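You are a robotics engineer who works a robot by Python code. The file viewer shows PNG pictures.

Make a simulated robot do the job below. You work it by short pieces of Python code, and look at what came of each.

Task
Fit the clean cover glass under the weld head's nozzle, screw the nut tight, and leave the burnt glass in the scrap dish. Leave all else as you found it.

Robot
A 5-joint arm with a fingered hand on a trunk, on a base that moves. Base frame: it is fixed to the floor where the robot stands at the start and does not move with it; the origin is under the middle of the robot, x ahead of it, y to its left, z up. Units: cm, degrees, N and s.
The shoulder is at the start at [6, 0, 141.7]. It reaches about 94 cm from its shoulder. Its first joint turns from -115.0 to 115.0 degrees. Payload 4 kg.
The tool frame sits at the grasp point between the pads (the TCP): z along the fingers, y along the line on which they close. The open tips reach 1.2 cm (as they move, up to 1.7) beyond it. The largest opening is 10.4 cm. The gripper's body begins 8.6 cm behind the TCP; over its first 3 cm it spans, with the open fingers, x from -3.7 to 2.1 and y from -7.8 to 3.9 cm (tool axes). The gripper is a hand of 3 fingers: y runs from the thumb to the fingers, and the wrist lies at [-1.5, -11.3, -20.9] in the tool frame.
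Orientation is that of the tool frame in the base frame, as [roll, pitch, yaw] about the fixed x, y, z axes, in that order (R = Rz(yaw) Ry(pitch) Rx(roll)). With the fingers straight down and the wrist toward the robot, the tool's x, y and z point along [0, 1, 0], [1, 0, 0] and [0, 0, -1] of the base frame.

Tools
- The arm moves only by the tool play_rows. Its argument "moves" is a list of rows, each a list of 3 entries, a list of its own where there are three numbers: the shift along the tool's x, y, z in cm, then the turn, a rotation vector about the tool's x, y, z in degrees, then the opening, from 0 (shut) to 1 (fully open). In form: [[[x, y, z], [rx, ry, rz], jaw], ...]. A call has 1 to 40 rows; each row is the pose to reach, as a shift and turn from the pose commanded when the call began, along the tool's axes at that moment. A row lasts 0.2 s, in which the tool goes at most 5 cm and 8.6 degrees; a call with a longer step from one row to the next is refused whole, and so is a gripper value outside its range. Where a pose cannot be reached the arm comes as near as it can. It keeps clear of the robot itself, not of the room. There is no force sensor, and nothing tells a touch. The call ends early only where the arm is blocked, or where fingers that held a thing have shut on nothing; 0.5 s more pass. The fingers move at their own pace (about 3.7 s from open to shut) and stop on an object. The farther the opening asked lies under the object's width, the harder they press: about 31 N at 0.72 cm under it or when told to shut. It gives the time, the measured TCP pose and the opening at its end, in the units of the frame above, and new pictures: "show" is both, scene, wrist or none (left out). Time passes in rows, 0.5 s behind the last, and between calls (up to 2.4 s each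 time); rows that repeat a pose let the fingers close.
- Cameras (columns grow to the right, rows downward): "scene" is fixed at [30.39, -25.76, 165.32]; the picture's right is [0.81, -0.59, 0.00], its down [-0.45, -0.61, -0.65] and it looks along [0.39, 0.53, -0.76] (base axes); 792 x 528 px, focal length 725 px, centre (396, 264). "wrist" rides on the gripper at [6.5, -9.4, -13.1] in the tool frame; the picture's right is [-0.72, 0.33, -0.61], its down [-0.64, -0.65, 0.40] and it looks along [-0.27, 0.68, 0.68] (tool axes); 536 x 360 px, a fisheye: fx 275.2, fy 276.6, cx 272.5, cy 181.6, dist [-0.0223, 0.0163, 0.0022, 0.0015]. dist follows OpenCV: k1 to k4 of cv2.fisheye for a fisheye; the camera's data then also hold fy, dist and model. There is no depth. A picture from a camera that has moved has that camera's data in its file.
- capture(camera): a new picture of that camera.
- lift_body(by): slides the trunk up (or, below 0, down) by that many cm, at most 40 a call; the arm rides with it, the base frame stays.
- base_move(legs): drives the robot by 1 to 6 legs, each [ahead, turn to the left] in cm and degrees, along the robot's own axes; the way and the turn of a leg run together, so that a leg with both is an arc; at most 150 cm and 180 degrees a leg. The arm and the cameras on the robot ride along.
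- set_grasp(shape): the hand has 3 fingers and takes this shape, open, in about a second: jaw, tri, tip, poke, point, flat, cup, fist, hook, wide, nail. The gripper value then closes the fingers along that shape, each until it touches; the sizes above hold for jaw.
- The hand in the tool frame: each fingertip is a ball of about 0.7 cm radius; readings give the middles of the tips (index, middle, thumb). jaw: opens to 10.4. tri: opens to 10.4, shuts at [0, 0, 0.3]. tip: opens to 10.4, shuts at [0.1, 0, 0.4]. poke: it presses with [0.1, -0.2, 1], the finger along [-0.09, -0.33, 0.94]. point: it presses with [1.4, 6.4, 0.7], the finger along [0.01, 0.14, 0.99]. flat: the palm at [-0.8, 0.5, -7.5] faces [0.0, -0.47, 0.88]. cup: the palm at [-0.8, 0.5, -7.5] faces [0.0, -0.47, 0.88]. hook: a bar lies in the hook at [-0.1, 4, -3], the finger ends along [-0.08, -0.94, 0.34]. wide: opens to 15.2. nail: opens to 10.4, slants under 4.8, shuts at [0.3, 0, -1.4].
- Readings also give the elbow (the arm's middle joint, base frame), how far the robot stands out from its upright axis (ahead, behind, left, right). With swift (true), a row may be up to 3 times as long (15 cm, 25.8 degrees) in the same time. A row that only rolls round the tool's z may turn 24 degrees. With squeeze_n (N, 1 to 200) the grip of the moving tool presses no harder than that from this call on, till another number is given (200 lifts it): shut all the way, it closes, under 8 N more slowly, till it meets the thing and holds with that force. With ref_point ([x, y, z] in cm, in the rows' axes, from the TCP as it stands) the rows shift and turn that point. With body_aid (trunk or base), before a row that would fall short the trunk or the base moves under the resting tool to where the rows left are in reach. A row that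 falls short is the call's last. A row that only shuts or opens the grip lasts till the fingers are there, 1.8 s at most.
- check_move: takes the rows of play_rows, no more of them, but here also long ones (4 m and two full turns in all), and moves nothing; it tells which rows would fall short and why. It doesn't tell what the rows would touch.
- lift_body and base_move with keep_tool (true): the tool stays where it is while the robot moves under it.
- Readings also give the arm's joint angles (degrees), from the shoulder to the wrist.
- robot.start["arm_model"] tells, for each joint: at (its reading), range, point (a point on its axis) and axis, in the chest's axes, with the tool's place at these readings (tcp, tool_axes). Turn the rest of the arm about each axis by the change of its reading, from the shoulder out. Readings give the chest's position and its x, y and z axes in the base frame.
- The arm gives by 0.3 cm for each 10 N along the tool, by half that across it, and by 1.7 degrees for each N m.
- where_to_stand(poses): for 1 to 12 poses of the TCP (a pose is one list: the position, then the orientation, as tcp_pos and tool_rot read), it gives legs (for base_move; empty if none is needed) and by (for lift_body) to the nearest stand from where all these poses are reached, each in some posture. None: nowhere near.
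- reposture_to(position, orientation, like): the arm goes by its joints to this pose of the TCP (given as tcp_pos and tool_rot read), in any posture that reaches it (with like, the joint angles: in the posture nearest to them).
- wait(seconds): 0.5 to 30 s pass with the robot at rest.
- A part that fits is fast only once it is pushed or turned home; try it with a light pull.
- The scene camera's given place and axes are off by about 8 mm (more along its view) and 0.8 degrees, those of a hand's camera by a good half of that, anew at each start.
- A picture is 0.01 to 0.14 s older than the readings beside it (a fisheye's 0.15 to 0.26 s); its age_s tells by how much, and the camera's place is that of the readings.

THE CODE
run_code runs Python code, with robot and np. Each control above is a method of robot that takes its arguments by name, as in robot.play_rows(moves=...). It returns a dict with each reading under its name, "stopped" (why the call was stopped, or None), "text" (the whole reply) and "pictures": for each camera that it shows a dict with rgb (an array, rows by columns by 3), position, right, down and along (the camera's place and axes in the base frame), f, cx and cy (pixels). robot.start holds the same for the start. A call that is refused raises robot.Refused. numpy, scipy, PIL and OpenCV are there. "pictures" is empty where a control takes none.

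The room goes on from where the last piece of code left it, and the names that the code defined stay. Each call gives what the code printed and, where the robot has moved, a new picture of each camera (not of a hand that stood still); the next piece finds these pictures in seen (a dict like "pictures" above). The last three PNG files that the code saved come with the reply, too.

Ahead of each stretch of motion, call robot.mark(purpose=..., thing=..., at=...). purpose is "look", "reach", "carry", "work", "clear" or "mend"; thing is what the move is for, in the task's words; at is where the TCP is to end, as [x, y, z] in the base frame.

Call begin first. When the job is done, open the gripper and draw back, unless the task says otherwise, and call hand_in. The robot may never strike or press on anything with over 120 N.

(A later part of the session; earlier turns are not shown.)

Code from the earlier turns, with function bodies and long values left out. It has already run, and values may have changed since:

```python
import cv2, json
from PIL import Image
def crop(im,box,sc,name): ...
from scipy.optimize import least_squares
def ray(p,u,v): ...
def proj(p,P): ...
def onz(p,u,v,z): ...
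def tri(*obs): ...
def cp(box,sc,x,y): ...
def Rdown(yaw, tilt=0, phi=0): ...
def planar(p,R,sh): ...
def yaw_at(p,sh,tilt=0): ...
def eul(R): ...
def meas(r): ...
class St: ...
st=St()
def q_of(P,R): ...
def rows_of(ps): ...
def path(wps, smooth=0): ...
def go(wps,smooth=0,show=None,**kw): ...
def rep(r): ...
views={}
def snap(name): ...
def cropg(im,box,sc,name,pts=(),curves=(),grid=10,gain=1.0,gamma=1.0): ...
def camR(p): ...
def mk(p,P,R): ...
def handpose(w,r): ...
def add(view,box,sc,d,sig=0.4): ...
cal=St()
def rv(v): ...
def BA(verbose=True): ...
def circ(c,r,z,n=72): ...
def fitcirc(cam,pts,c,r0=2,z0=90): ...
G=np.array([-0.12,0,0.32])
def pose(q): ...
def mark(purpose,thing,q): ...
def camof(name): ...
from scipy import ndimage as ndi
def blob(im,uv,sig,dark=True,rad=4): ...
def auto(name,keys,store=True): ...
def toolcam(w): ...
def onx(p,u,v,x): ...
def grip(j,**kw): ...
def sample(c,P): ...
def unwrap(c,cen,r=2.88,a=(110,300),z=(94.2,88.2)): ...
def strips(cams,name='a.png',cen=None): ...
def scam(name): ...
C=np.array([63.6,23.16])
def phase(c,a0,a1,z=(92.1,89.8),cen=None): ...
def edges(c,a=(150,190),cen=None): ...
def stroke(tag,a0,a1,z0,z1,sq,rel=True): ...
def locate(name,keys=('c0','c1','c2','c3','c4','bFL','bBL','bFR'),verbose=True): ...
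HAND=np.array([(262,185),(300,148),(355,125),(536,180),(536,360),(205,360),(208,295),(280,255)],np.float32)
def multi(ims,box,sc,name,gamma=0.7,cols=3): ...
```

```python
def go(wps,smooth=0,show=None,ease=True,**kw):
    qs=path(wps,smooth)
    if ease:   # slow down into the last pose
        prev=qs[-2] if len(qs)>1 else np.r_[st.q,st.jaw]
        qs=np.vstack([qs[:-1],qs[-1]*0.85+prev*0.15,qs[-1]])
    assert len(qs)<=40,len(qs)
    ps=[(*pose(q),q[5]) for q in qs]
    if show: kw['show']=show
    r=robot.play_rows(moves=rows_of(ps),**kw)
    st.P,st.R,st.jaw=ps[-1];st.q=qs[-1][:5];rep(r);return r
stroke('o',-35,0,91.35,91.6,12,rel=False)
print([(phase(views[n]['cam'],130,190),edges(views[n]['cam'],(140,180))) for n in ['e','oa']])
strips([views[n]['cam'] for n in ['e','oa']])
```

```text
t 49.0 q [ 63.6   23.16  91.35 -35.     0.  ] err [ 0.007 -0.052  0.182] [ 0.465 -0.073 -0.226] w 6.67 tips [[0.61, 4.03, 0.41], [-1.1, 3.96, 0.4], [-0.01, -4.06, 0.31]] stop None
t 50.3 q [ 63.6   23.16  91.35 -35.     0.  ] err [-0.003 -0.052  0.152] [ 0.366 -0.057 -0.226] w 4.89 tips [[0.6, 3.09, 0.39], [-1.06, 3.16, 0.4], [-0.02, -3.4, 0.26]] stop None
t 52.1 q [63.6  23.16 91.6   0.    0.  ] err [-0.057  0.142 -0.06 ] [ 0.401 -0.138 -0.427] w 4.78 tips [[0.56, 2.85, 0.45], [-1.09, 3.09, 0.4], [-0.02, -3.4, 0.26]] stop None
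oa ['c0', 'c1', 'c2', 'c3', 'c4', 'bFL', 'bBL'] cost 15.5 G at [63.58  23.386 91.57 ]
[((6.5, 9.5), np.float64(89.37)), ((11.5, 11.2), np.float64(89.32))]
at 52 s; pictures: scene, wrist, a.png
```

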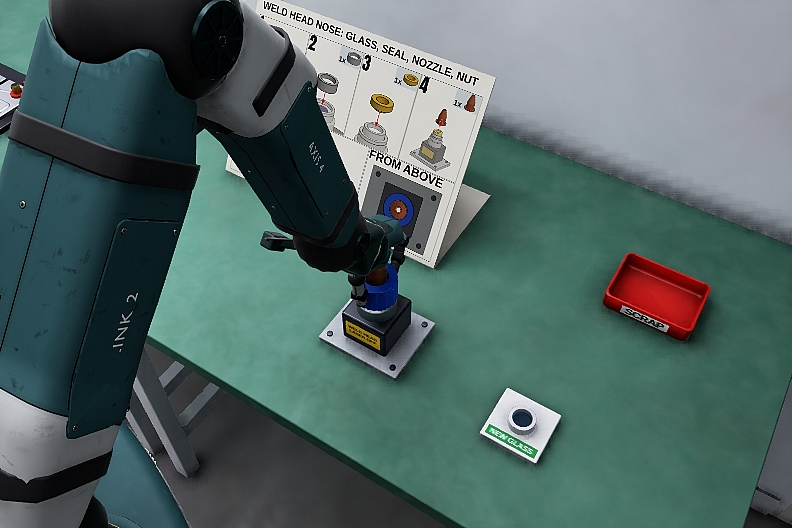

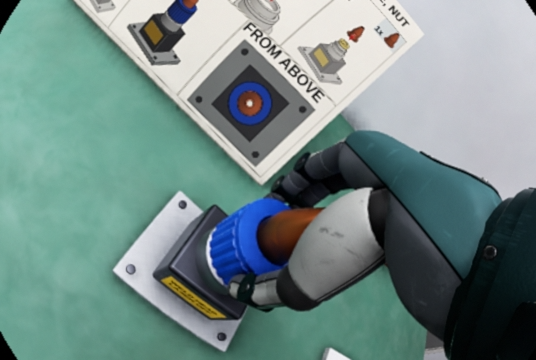

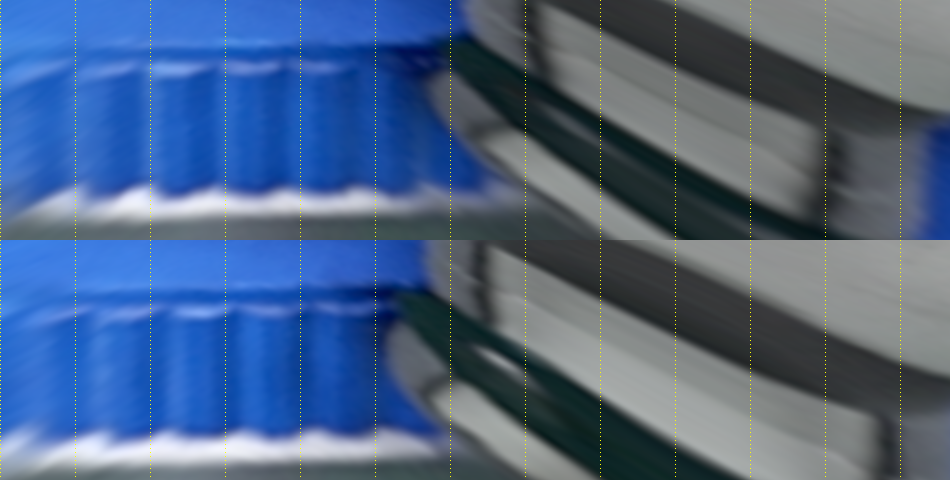

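```python
def keep(name):
    views[name]=dict(w=seen['wrist'],s=seen['scene'],P=st.P.copy(),R=st.R.copy(),r=st.last);return locate(name)
keep('oa2');print(phase(views['oa2']['cam'],130,190),edges(views['oa2']['cam'],(140,180)),np.abs(views['oa2']['w']['rgb'].astype(int)-views['oa']['w']['rgb']).mean())
go([([*C,91.9,37,0],None,2,7.5)]);snap('pa');locate('pa')
print([(phase(views[n]['cam'],135,205),edges(views[n]['cam'])) for n in ['nb','pa']])
multi([views[n]['w']['rgb'] for n in['na','pa']],(170,180,310,300),5,'a.png',cols=2)
```

```text
oa2 ['c0', 'c1', 'c2', 'c3', 'c4', 'bFL', 'bBL'] cost 15.6 G at [63.581 23.385 91.568]
(11.6, 11.3) 89.32 0.8149737423991156
t 54.2 q [63.6  23.16 91.9  37.    0.  ] err [-0.104  0.211 -0.087] [0.104 0.207 0.074] w 4.76 tips [[0.65, 2.97, 0.38], [-1.03, 2.98, 0.42], [0.11, -3.46, 0.33]] stop None
pa ['c0', 'c1', 'c3', 'c4', 'bFL', 'bBL', 'bFR'] cost 13.6 G at [63.509 23.393 91.919]
[((7.5, 9.0), np.float64(89.42)), ((1.7, 8.0), np.float64(89.37))]
at 54 s; pictures: scene, wrist, a.png
```

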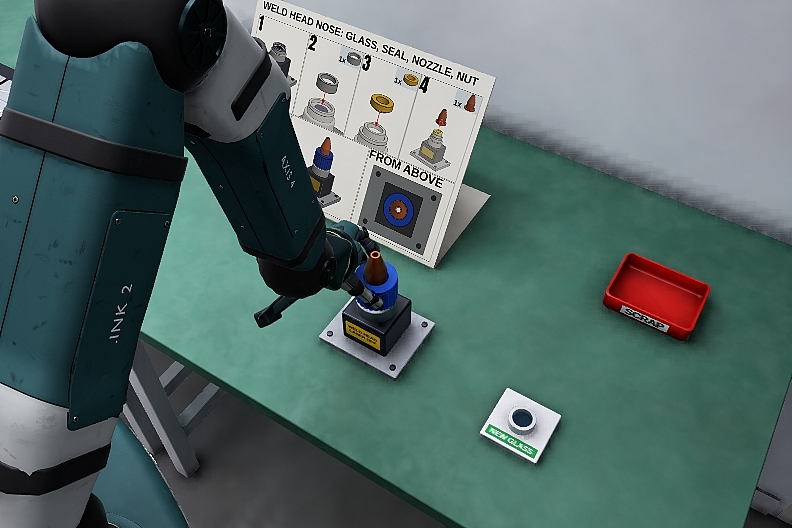

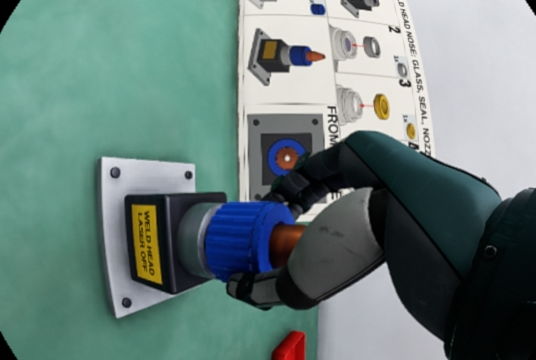

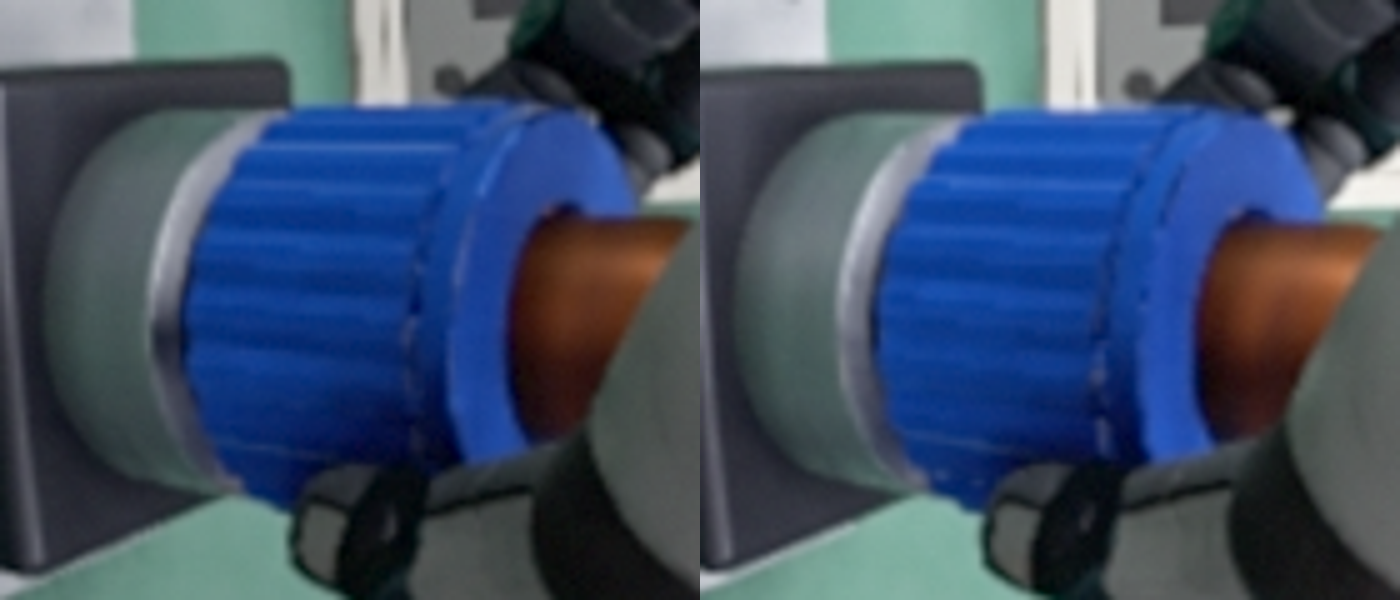

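```python
grip(0.64);snap('pb');locate('pb');print(phase(views['pb']['cam'],135,205),edges(views['pb']['cam']))
stroke('q',-35,0,91.3,91.6,12,rel=False)
print([(phase(views[n]['cam'],130,190),edges(views[n]['cam'],(140,180))) for n in ['oa','qa']])
multi([views[n]['w']['rgb'] for n in['oa','qa']],(180,180,320,310),5,'a.png',cols=2)
```

```text
t 55.1 q [63.6  23.16 91.9  37.    0.  ] err [ 0.126 -0.039 -0.067] [ 0.169 -0.05   0.074] w 6.89 tips [[0.61, 4.04, 0.46], [-1.07, 4.14, 0.35], [0.04, -4.18, 0.3]] stop None
pb ['c0', 'c1', 'c3', 'c4', 'bFL', 'bBL', 'bFR'] cost 2.9 G at [63.753 23.21  92.025]
(5.0, 8.3) 89.45
t 58.2 q [ 63.6   23.16  91.3  -35.     0.  ] err [-0.023  0.128  0.142] [ 0.169 -0.026 -0.026] w 6.87 tips [[0.53, 4.04, 0.4], [-1.07, 4.14, 0.35], [0.09, -4.13, 0.32]] stop None
t 59.6 q [ 63.6   23.16  91.3  -35.     0.  ] err [-0.023  0.158  0.122] [ 0.03  -0.271  0.03 ] w 4.84 tips [[0.55, 3.13, 0.37], [-1.14, 3.15, 0.32], [0.0, -3.41, 0.32]] stop None
t 61.4 q [63.6  23.16 91.6   0.    0.  ] err [-0.007  0.122 -0.02 ] [ 0.356 -0.271 -0.127] w 4.77 tips [[0.63, 2.96, 0.46], [-1.14, 3.15, 0.32], [0.09, -3.43, 0.3]] stop None
qa ['c0', 'c1', 'c2', 'c3', 'c4', 'bFL', 'bBL'] cost 14.5 G at [63.55  23.33  91.551]
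[((11.5, 11.2), np.float64(89.32)), ((4.7, 9.4), np.float64(89.4))]
at 61 s; pictures: scene, wrist, a.png
```

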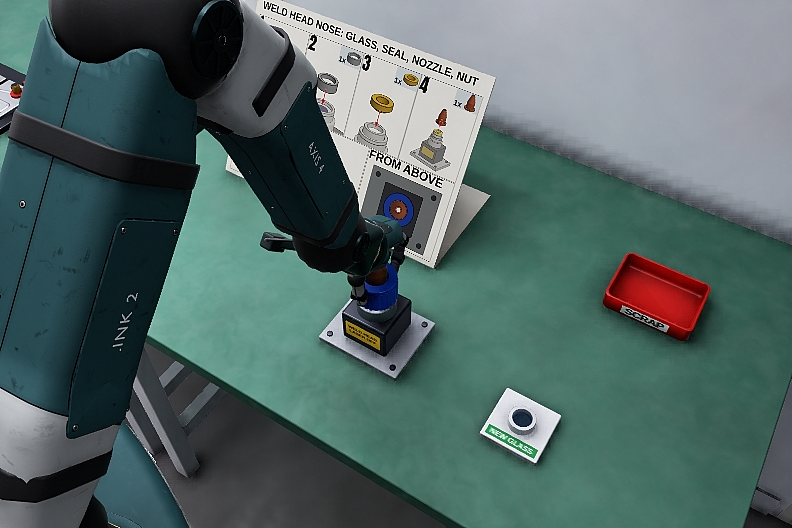

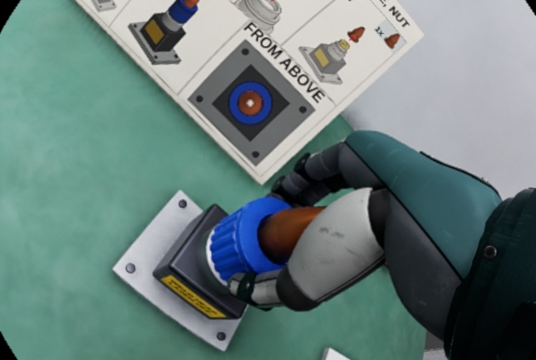

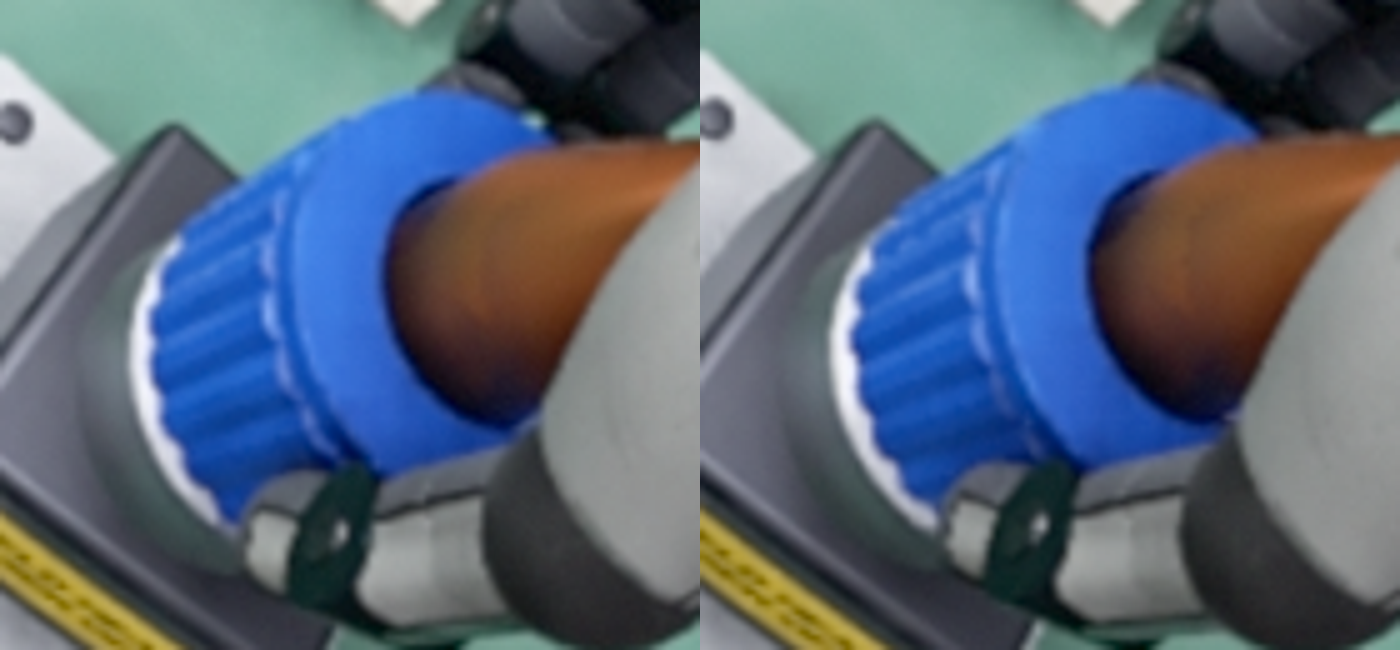

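```python
def prof_edge(c,r,a,z0,z1,ch,sign,cen=None):
    u=unwrap(c,C if cen is None else cen,r=r,a=a,z=(z0,z1)).mean(1);z=np.arange(z0,z1,-0.025)[:len(u)]
    d=ndi.gaussian_filter1d(u@np.array(ch),1.5,order=1)*sign;i=d[2:-2].argmax()+2
    return z[i]-0.025*(d[i-1]-d[i+1])/(2*(d[i-1]-2*d[i]+d[i+1]))
def rise(n):
    c=views[n]['cam']
    b=prof_edge(c,2.88,(150,180),90.4,88.6,[-1,0,1],-1);sh=prof_edge(c,2.88,(150,180),89.2,88.2,[1,0,0],-1)
    return round(b-sh,3),round(prof_edge(scam(n),2.82,(350,380),94,92,[0,-1,1],1),3),round(prof_edge(scam(n),2.82,(250,290),94,92.3,[0,0,1],-1),3)
print('0',round(prof_edge(scam('0'),2.82,(350,380),94,92,[0,-1,1],1),3),round(prof_edge(scam('0'),2.82,(250,290),94,92.3,[0,0,1],-1),3))
for n in['f','g','k','l','ma','mb','na','nb','pa','pb']: print(n,rise(n))
```

```text
0 92.958 92.934
f (np.float64(0.612), np.float64(92.959), np.float64(93.034))
g (np.float64(0.619), np.float64(92.968), np.float64(93.025))
k (np.float64(0.646), np.float64(93.007), np.float64(93.031))
l (np.float64(0.649), np.float64(93.009), np.float64(93.022))
ma (np.float64(0.659), np.float64(93.029), np.float64(93.023))
mb (np.float64(0.667), np.float64(93.026), np.float64(93.02))
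na (np.float64(0.679), np.float64(93.056), np.float64(93.082))
nb (np.float64(0.704), np.float64(93.062), np.float64(93.074))
pa (np.float64(0.716), np.float64(93.089), np.float64(93.095))
pb (np.float64(0.722), np.float64(93.089), np.float64(93.099))
at 61 s; pictures: none, as the robot has not moved
```

```python
go([([*C,91.85,37,0],None,2,7.5)]);snap('ra');locate('ra');print(rise('ra'),phase(views['ra']['cam'],135,205))
multi([views[n]['w']['rgb'] for n in['pa','ra']],(170,180,310,300),5,'a.png',cols=2)
```

```text
t 63.5 q [63.6  23.16 91.85 37.    0.  ] err [-0.174  0.141 -0.057] [ 0.182  0.167 -0.076] w 4.75 tips [[0.63, 2.96, 0.46], [-1.14, 3.15, 0.32], [0.09, -3.43, 0.3]] stop None
ra ['c0', 'c1', 'c3', 'c4', 'bFL', 'bBL', 'bFR'] cost 12.8 G at [63.477 23.4   91.819]
(np.float64(0.748), np.float64(93.126), np.float64(93.117)) (8.0, 7.4)
at 63 s; pictures: scene, wrist, a.png
```

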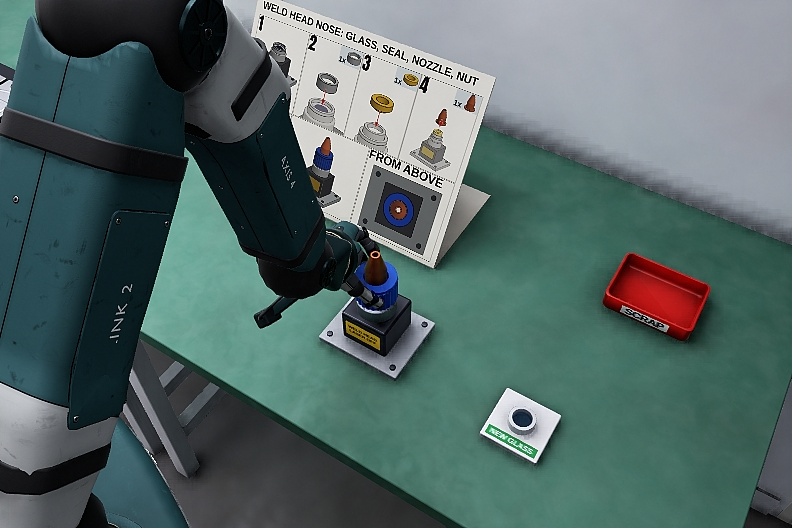

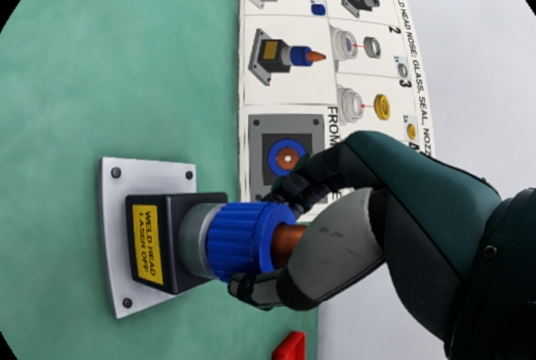

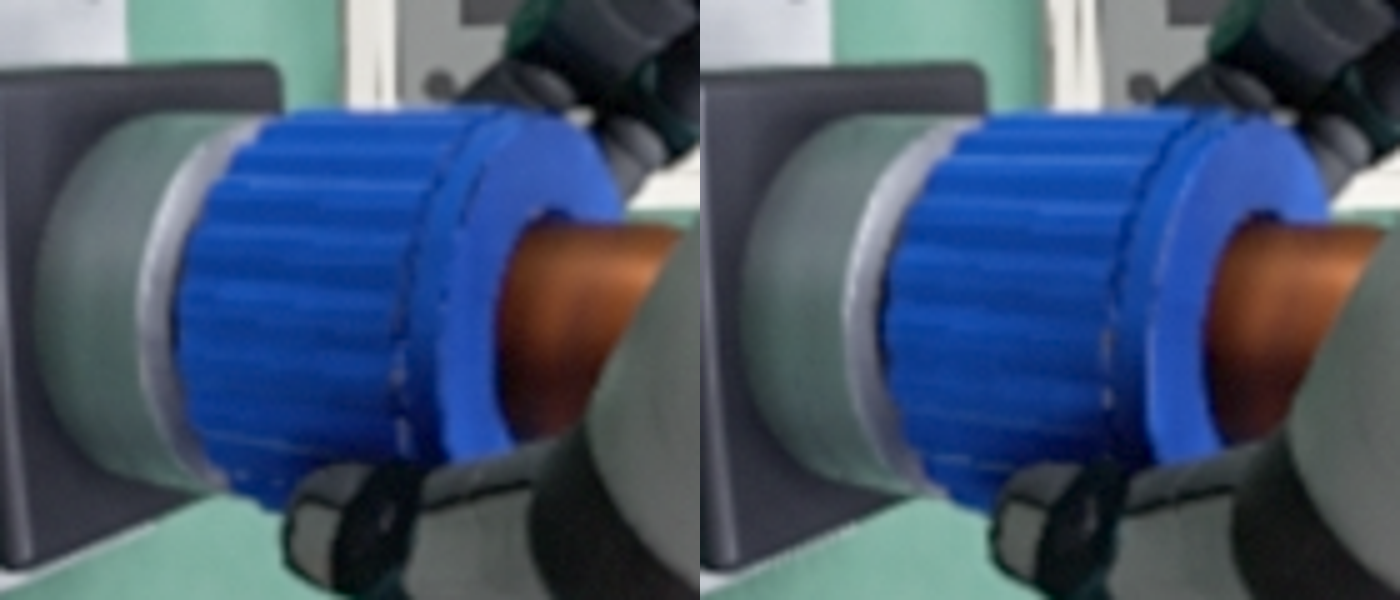

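```python
grip(0.64);snap('rb');locate('rb');print(phase(views['rb']['cam'],135,205),rise('rb'))
stroke('s',-35,0,91.35,91.6,12,rel=False)
print([(phase(views[n]['cam'],130,190),rise(n)) for n in ['oa','qa','sa']])
multi([views[n]['w']['rgb'] for n in['qa','sa']],(180,180,320,310),5,'a.png',cols=2)
```

```text
t 64.6 q [63.6  23.16 91.85 37.    0.  ] err [0.006 0.131 0.083] [ 0.137  0.078 -0.076] w 6.79 tips [[0.64, 4.06, 0.46], [-1.13, 3.95, 0.36], [0.01, -4.24, 0.39]] stop None
rb ['c0', 'c1', 'c3', 'c4', 'bFL', 'bBL', 'bFR'] cost 4.1 G at [63.692 23.231 91.954]
(10.9, 9.2) (np.float64(0.758), np.float64(93.126), np.float64(93.115))
t 67.8 q [ 63.6   23.16  91.35 -35.     0.  ] err [-0.083  0.088  0.062] [ 0.156 -0.112  0.126] w 6.74 tips [[0.64, 4.06, 0.46], [-1.13, 3.95, 0.36], [-0.04, -4.09, 0.31]] stop None
t 69.2 q [ 63.6   23.16  91.35 -35.     0.  ] err [-0.053  0.098  0.032] [ 0.156 -0.112  0.126] w 4.97 tips [[0.58, 3.12, 0.41], [-1.13, 3.19, 0.45], [-0.01, -3.33, 0.29]] stop None
t 71.0 q [63.6  23.16 91.6   0.    0.  ] err [ 0.033  0.112 -0.06 ] [ 0.18   0.088 -0.326] w 4.77 tips [[0.66, 3.1, 0.4], [-1.27, 3.12, 0.48], [-0.07, -3.37, 0.34]] stop None
sa ['c0', 'c1', 'c2', 'c3', 'c4', 'bFL', 'bBL'] cost 12.1 G at [63.599 23.293 91.629]
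[((11.5, 11.2), (np.float64(0.623), np.float64(93.062), np.float64(92.998))), ((4.7, 9.4), (np.float64(0.681), np.float64(93.091), np.float64(93.027))), ((13.5, 11.4), (np.float64(0.701), np.float64(93.127), np.float64(93.046)))]
at 71 s; pictures: scene, wrist, a.png
```

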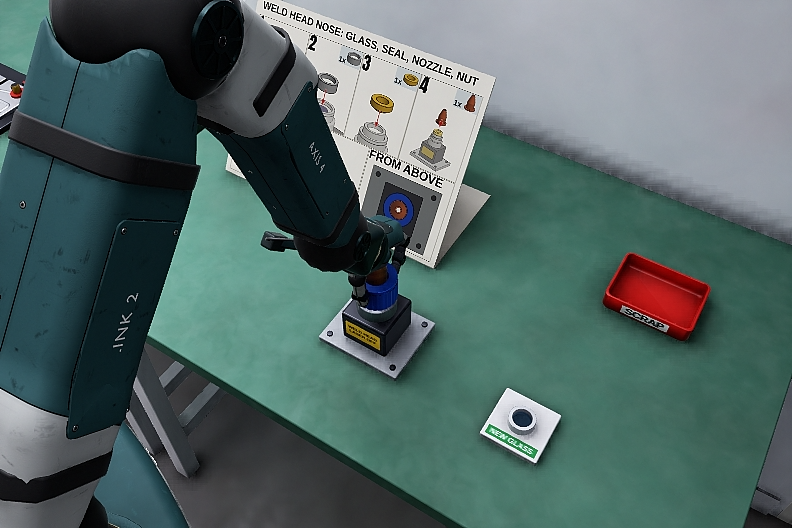

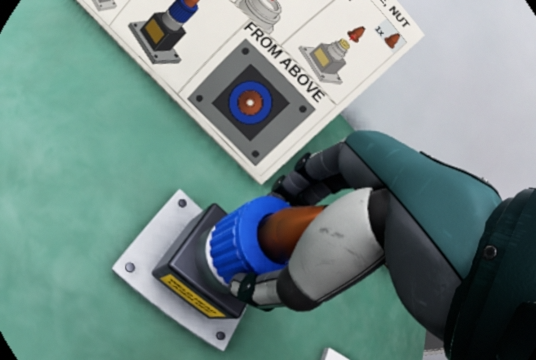

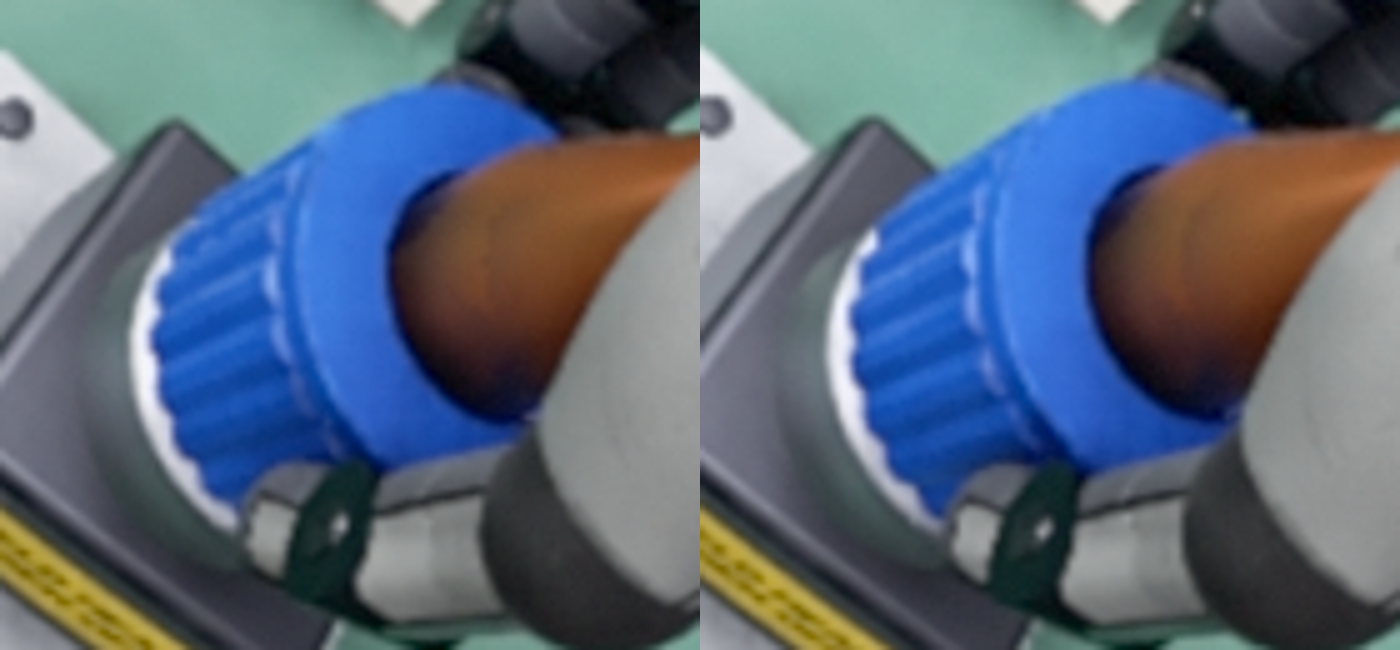

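```python
go([([*C,91.9,37,0],None,2,7.5)]);snap('ta');locate('ta');print(rise('ta'),phase(views['ta']['cam'],135,205))
multi([views[n]['w']['rgb'] for n in['ra','ta']],(170,180,310,300),5,'a.png',cols=2)
```

```text
t 73.1 q [63.6  23.16 91.9  37.    0.  ] err [ 0.136  0.131 -0.157] [ 0.169 -0.05  -0.026] w 4.77 tips [[0.66, 3.1, 0.4], [-1.16, 3.09, 0.4], [-0.07, -3.37, 0.34]] stop None
ta ['c0', 'c1', 'c3', 'c4', 'bFL', 'bBL', 'bFR'] cost 13.7 G at [63.661 23.312 91.83 ]
(np.float64(0.764), np.float64(93.15), np.float64(93.135)) (4.1, 8.9)
at 73 s; pictures: scene, wrist, a.png
```

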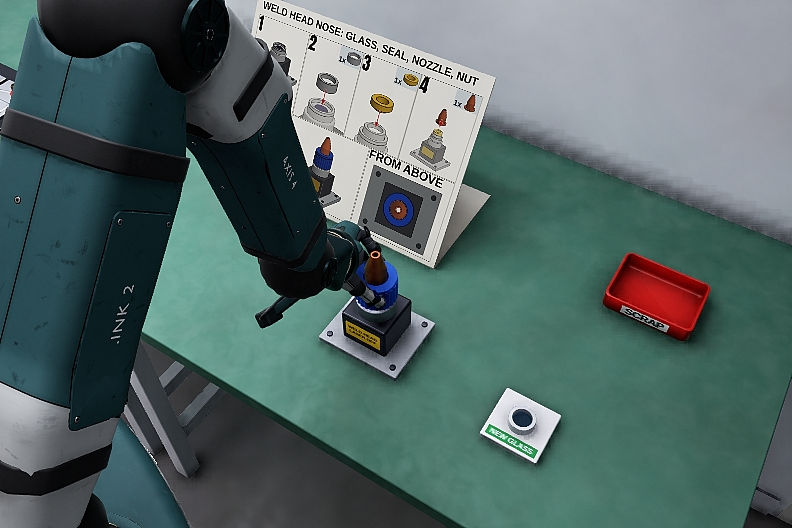

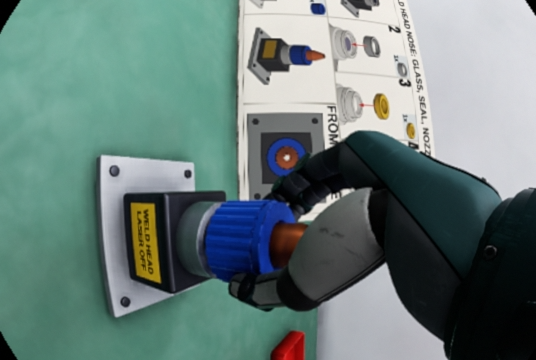

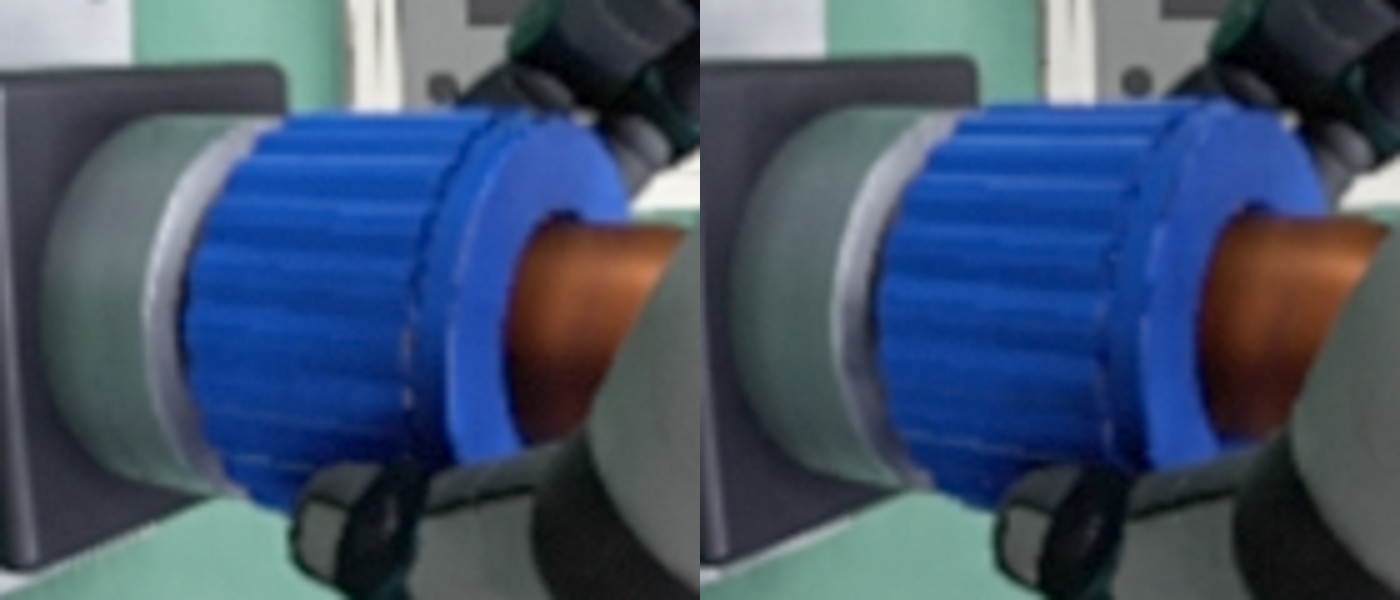

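```python
def far(n): return prof_edge(scam(n),2.82,(350,380),94.5,92,[0,-1,1],1)
last=far('ta');k=0
def cycle():
    global last,k
    k+=1
    grip(0.64);snap(f'u{k}r');locate(f'u{k}r');print('released',far(f'u{k}r'),phase(views[f'u{k}r']['cam'],135,205))
    stroke(f'u{k}',-35,0,91.4,91.65,12,rel=False);h=far(f'u{k}a');print('mid',h,rise(f'u{k}a'))
    if abs(h-last)>0.04: return False
    go([([*C,91.95,37,0],None,2,7.5)]);snap(f'u{k}e');locate(f'u{k}e');h=far(f'u{k}e');print('end',h,rise(f'u{k}e'))
    ok=0.012<h-last<0.055;last=h;return ok
for _ in range(2):
    if not cycle(): break
```

```text
t 74.2 q [63.6  23.16 91.9  37.    0.  ] err [-0.034  0.011 -0.047] [ 0.246 -0.089 -0.076] w 6.79 tips [[0.57, 3.99, 0.43], [-1.07, 4.12, 0.34], [0.0, -4.23, 0.33]] stop None
u1r ['c0', 'c1', 'c3', 'c4', 'bFL', 'bBL', 'bFR'] cost 4.4 G at [63.646 23.187 91.983]
released 93.14227408052191 (7.2, 8.3)
t 77.5 q [ 63.6   23.16  91.4  -35.     0.  ] err [0.107 0.028 0.012] [ 0.254 -0.128 -0.074] w 6.76 tips [[0.57, 3.99, 0.43], [-1.07, 4.12, 0.34], [0.0, -4.04, 0.32]] stop None
t 79.1 q [ 63.6   23.16  91.4  -35.     0.  ] err [ 0.137  0.038 -0.018] [ 0.254 -0.128  0.026] w 4.95 tips [[0.57, 3.11, 0.41], [-1.1, 3.01, 0.41], [0.04, -3.52, 0.26]] stop None
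t 80.9 q [63.6  23.16 91.65  0.    0.  ] err [ 0.023  0.182 -0.06 ] [ 0.311 -0.182 -0.326] w 4.69 tips [[0.7, 2.86, 0.34], [-1.1, 3.01, 0.41], [0.04, -3.52, 0.26]] stop None
u1a ['c0', 'c1', 'c2', 'c3', 'c4', 'bFL', 'bBL'] cost 18.7 G at [63.6   23.358 91.613]
mid 93.17491496354255 (np.float64(0.73), np.float64(93.175), np.float64(93.075))
t 83.0 q [63.6  23.16 91.95 37.    0.  ] err [-0.114  0.031  0.043] [0.136 0.078 0.124] w 4.69 tips [[0.73, 2.96, 0.37], [-1.17, 3.02, 0.53], [0.1, -3.33, 0.31]] stop None
u1e ['c0', 'c1', 'c3', 'c4', 'bFL', 'bBL', 'bFR'] cost 11.4 G at [63.476 23.414 91.968]
end 93.18840645933633 (np.float64(0.8), np.float64(93.188), np.float64(93.164))
t 84.2 q [63.6  23.16 91.95 37.    0.  ] err [-0.184  0.031  0.003] [ 0.137  0.078 -0.076] w 6.71 tips [[0.58, 4.04, 0.37], [-1.14, 4.14, 0.5], [0.01, -4.07, 0.27]] stop None
u2r ['c0', 'c1', 'c3', 'c4', 'bFL', 'bBL', 'bFR'] cost 4.9 G at [63.565 23.141 92.148]
released 93.17347705674683 (3.8, 8.9)
t 87.3 q [ 63.6   23.16  91.4  -35.     0.  ] err [ 0.007  0.078 -0.038] [ 0.129 -0.286 -0.07 ] w 6.7 tips [[0.65, 4.06, 0.43], [-1.14, 4.14, 0.5], [0.01, -4.07, 0.27]] stop None
t 88.8 q [ 63.6   23.16  91.4  -35.     0.  ] err [ 0.037 -0.032  0.012] [ 0.142 -0.199  0.078] w 4.82 tips [[0.58, 3.09, 0.38], [-1.09, 3.11, 0.42], [0.06, -3.42, 0.33]] stop None
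t 90.6 q [63.6  23.16 91.65  0.    0.  ] err [ 0.073  0.162 -0.11 ] [ 0.268 -0.092 -0.326] w 4.73 tips [[0.73, 2.96, 0.43], [-1.25, 3.0, 0.45], [0.12, -3.37, 0.24]] stop None
u2a ['c0', 'c1', 'c2', 'c3', 'c4', 'bFL', 'bBL'] cost 13.4 G at [63.606 23.293 91.643]
mid 93.15110230650626 (np.float64(0.722), np.float64(93.151), np.float64(93.121))
t 92.7 q [63.6  23.16 91.95 37.    0.  ] err [-0.144 -0.009 -0.057] [ 0.182  0.167 -0.176] w 4.79 tips [[0.72, 3.06, 0.38], [-1.06, 3.13, 0.45], [0.16, -3.27, 0.33]] stop None
u2e ['c0', 'c1', 'c3', 'c4', 'bFL', 'bBL', 'bFR'] cost 13.2 G at [63.482 23.369 91.926]
end 93.20945113820852 (np.float64(0.833), np.float64(93.209), np.float64(93.204))
at 93 s; pictures: scene, wrist
```

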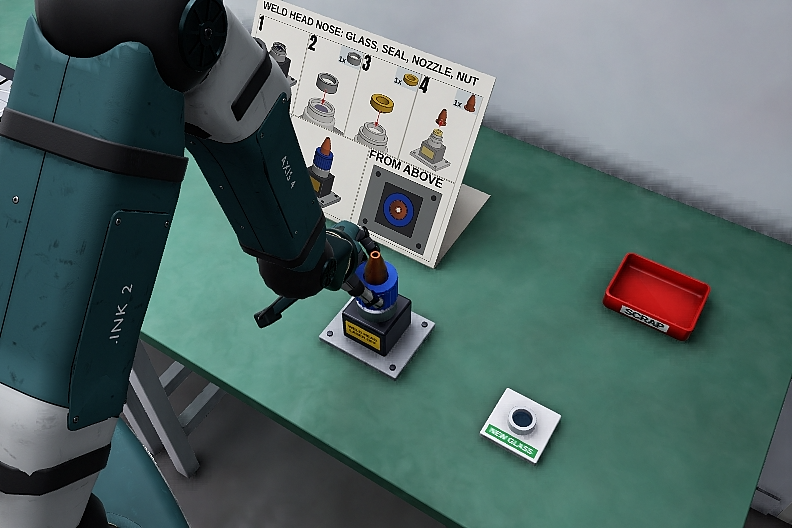

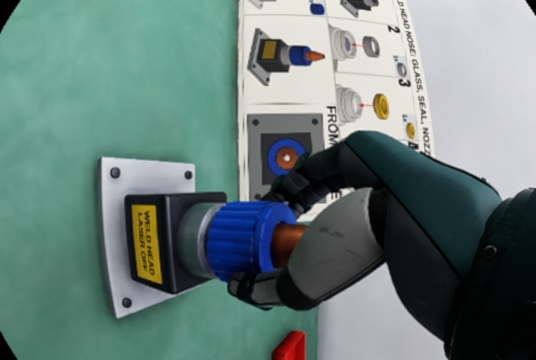

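```python
def cycle():
    global last,k
    k+=1
    grip(0.64);snap(f'u{k}r');locate(f'u{k}r');print('released',rise(f'u{k}r'),phase(views[f'u{k}r']['cam'],135,205))
    stroke(f'u{k}',-35,0,91.4,91.65,12,rel=False);h=far(f'u{k}a');print('mid',h,rise(f'u{k}a'))
    if abs(h-last)>0.06: return False
    go([([*C,91.95,37,0],None,2,7.5)]);snap(f'u{k}e');locate(f'u{k}e');h=far(f'u{k}e');print('end',h,rise(f'u{k}e'))
    ok=0.012<h-last<0.055;last=h;return ok
for _ in range(2):
    if not cycle(): break
```

```text
t 93.7 q [63.6  23.16 91.95 37.    0.  ] err [0.026 0.071 0.023] [ 0.137  0.078 -0.176] w 6.69 tips [[0.62, 4.12, 0.35], [-1.17, 3.95, 0.42], [-0.03, -4.18, 0.34]] stop None
u3r ['c0', 'c1', 'c3', 'c4', 'bFL', 'bBL', 'bFR'] cost 3.7 G at [63.633 23.149 92.153]
released (np.float64(0.832), np.float64(93.196), np.float64(93.215)) (10.9, 8.9)
t 96.9 q [ 63.6   23.16  91.4  -35.     0.  ] err [-0.033  0.048  0.262] [ 0.057 -0.097  0.026] w 6.78 tips [[0.58, 3.99, 0.41], [-1.17, 3.95, 0.42], [-0.03, -4.18, 0.34]] stop None
t 98.6 q [ 63.6   23.16  91.4  -35.     0.  ] err [0.007 0.108 0.062] [-0.042 -0.082  0.126] w 4.9 tips [[0.63, 3.06, 0.42], [-1.17, 3.19, 0.42], [-0.03, -3.44, 0.28]] stop None
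t 100.5 q [63.6  23.16 91.65  0.    0.  ] err [0.043 0.042 0.15 ] [ 0.267 -0.092 -0.426] w 4.75 tips [[0.63, 3.06, 0.42], [-1.21, 3.09, 0.43], [-0.03, -3.44, 0.28]] stop None
u3a ['c0', 'c1', 'c2', 'c3', 'c4', 'bFL', 'bBL'] cost 21.1 G at [63.573 23.286 91.756]
mid 93.172219581802 (np.float64(0.778), np.float64(93.172), np.float64(93.141))
t 102.5 q [63.6  23.16 91.95 37.    0.  ] err [ 0.096 -0.009  0.053] [ 0.291 -0.001 -0.176] w 4.78 tips [[0.63, 3.06, 0.42], [-1.18, 3.03, 0.41], [0.08, -3.41, 0.32]] stop None
u3e ['c0', 'c1', 'c3', 'c4', 'bFL', 'bBL', 'bFR'] cost 13.1 G at [63.685 23.316 91.95 ]
end 93.2383397162735 (np.float64(0.844), np.float64(93.238), np.float64(93.246))
t 103.4 q [63.6  23.16 91.95 37.    0.  ] err [ 0.136  0.161 -0.027] [ 0.291 -0.001 -0.176] w 6.65 tips [[0.53, 4.05, 0.49], [-1.13, 4.05, 0.44], [-0.05, -4.25, 0.31]] stop None
u4r ['c0', 'c1', 'c3', 'c4', 'bFL', 'bBL', 'bFR'] cost 4.6 G at [63.782 23.251 92.144]
released (np.float64(0.858), np.float64(93.24), np.float64(93.239)) (7.4, 9.3)
t 106.5 q [ 63.6   23.16  91.4  -35.     0.  ] err [0.057 0.018 0.052] [ 0.38   0.029 -0.378] w 6.76 tips [[0.59, 4.01, 0.36], [-0.98, 3.99, 0.44], [-0.04, -4.11, 0.34]] stop None
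t 107.9 q [ 63.6   23.16  91.4  -35.     0.  ] err [0.057 0.018 0.042] [ 0.366 -0.057 -0.226] w 4.97 tips [[0.54, 3.08, 0.38], [-1.06, 3.22, 0.4], [0.15, -3.47, 0.31]] stop None
t 109.8 q [63.6  23.16 91.65  0.    0.  ] err [-0.027  0.142 -0.04 ] [ 0.445 -0.228 -0.327] w 4.8 tips [[0.73, 2.99, 0.41], [-1.15, 3.06, 0.43], [0.16, -3.39, 0.29]] stop None
u4a ['c0', 'c1', 'c2', 'c3', 'c4', 'bFL', 'bBL'] cost 9.5 G at [63.581 23.308 91.657]
mid 93.22458676342522 (np.float64(0.829), np.float64(93.225), np.float64(93.236))
t 112.0 q [63.6  23.16 91.95 37.    0.  ] err [-0.144  0.061 -0.067] [ 0.259  0.128 -0.026] w 4.76 tips [[0.66, 3.11, 0.35], [-1.04, 3.04, 0.4], [0.16, -3.39, 0.29]] stop None
u4e ['c0', 'c1', 'c3', 'c4', 'bFL', 'bBL', 'bFR'] cost 3.7 G at [63.502 23.27  91.921]
end 93.26093905800133 (np.float64(0.894), np.float64(93.261), np.float64(93.259))
at 112 s; pictures: scene, wrist
```

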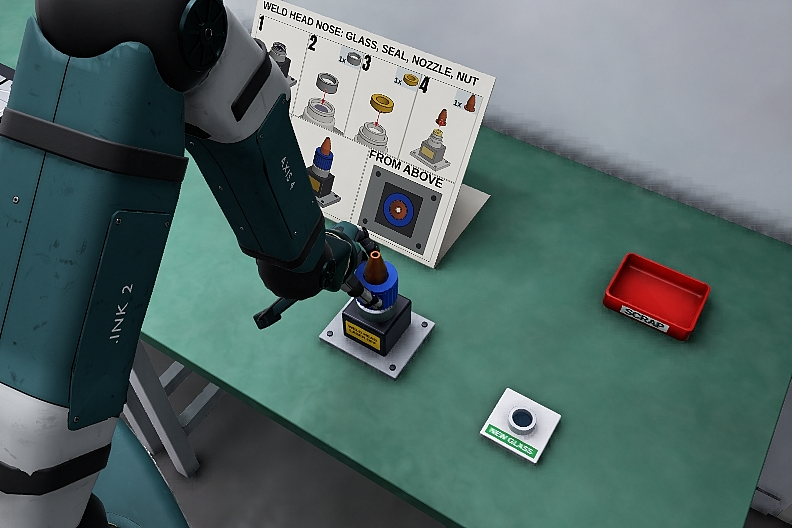

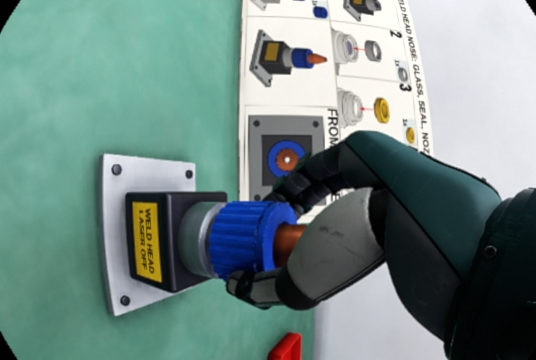

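```python
go([([*C,92.4,37,0],None,0.3)]);snap('v');locate('v');print(rise('v'))
multi([views[n]['w']['rgb'] for n in['u3e','u4e','v']],(170,180,310,300),5,'a.png',cols=2)
```

```text
t 112.8 q [63.6  23.16 92.4  37.    0.  ] err [-0.204  0.081 -0.497] [ 0.059  0.117 -0.026] w 4.66 tips [[0.7, 3.08, 0.43], [-1.06, 3.1, 0.43], [0.12, -3.42, 0.35]] stop None
v ['c0', 'c1', 'c3', 'c4', 'bFL', 'bBL', 'bFR'] cost 3.9 G at [63.476 23.281 92.101]
(np.float64(0.899), np.float64(93.266), np.float64(93.273))
at 113 s; pictures: scene, wrist, a.png
```

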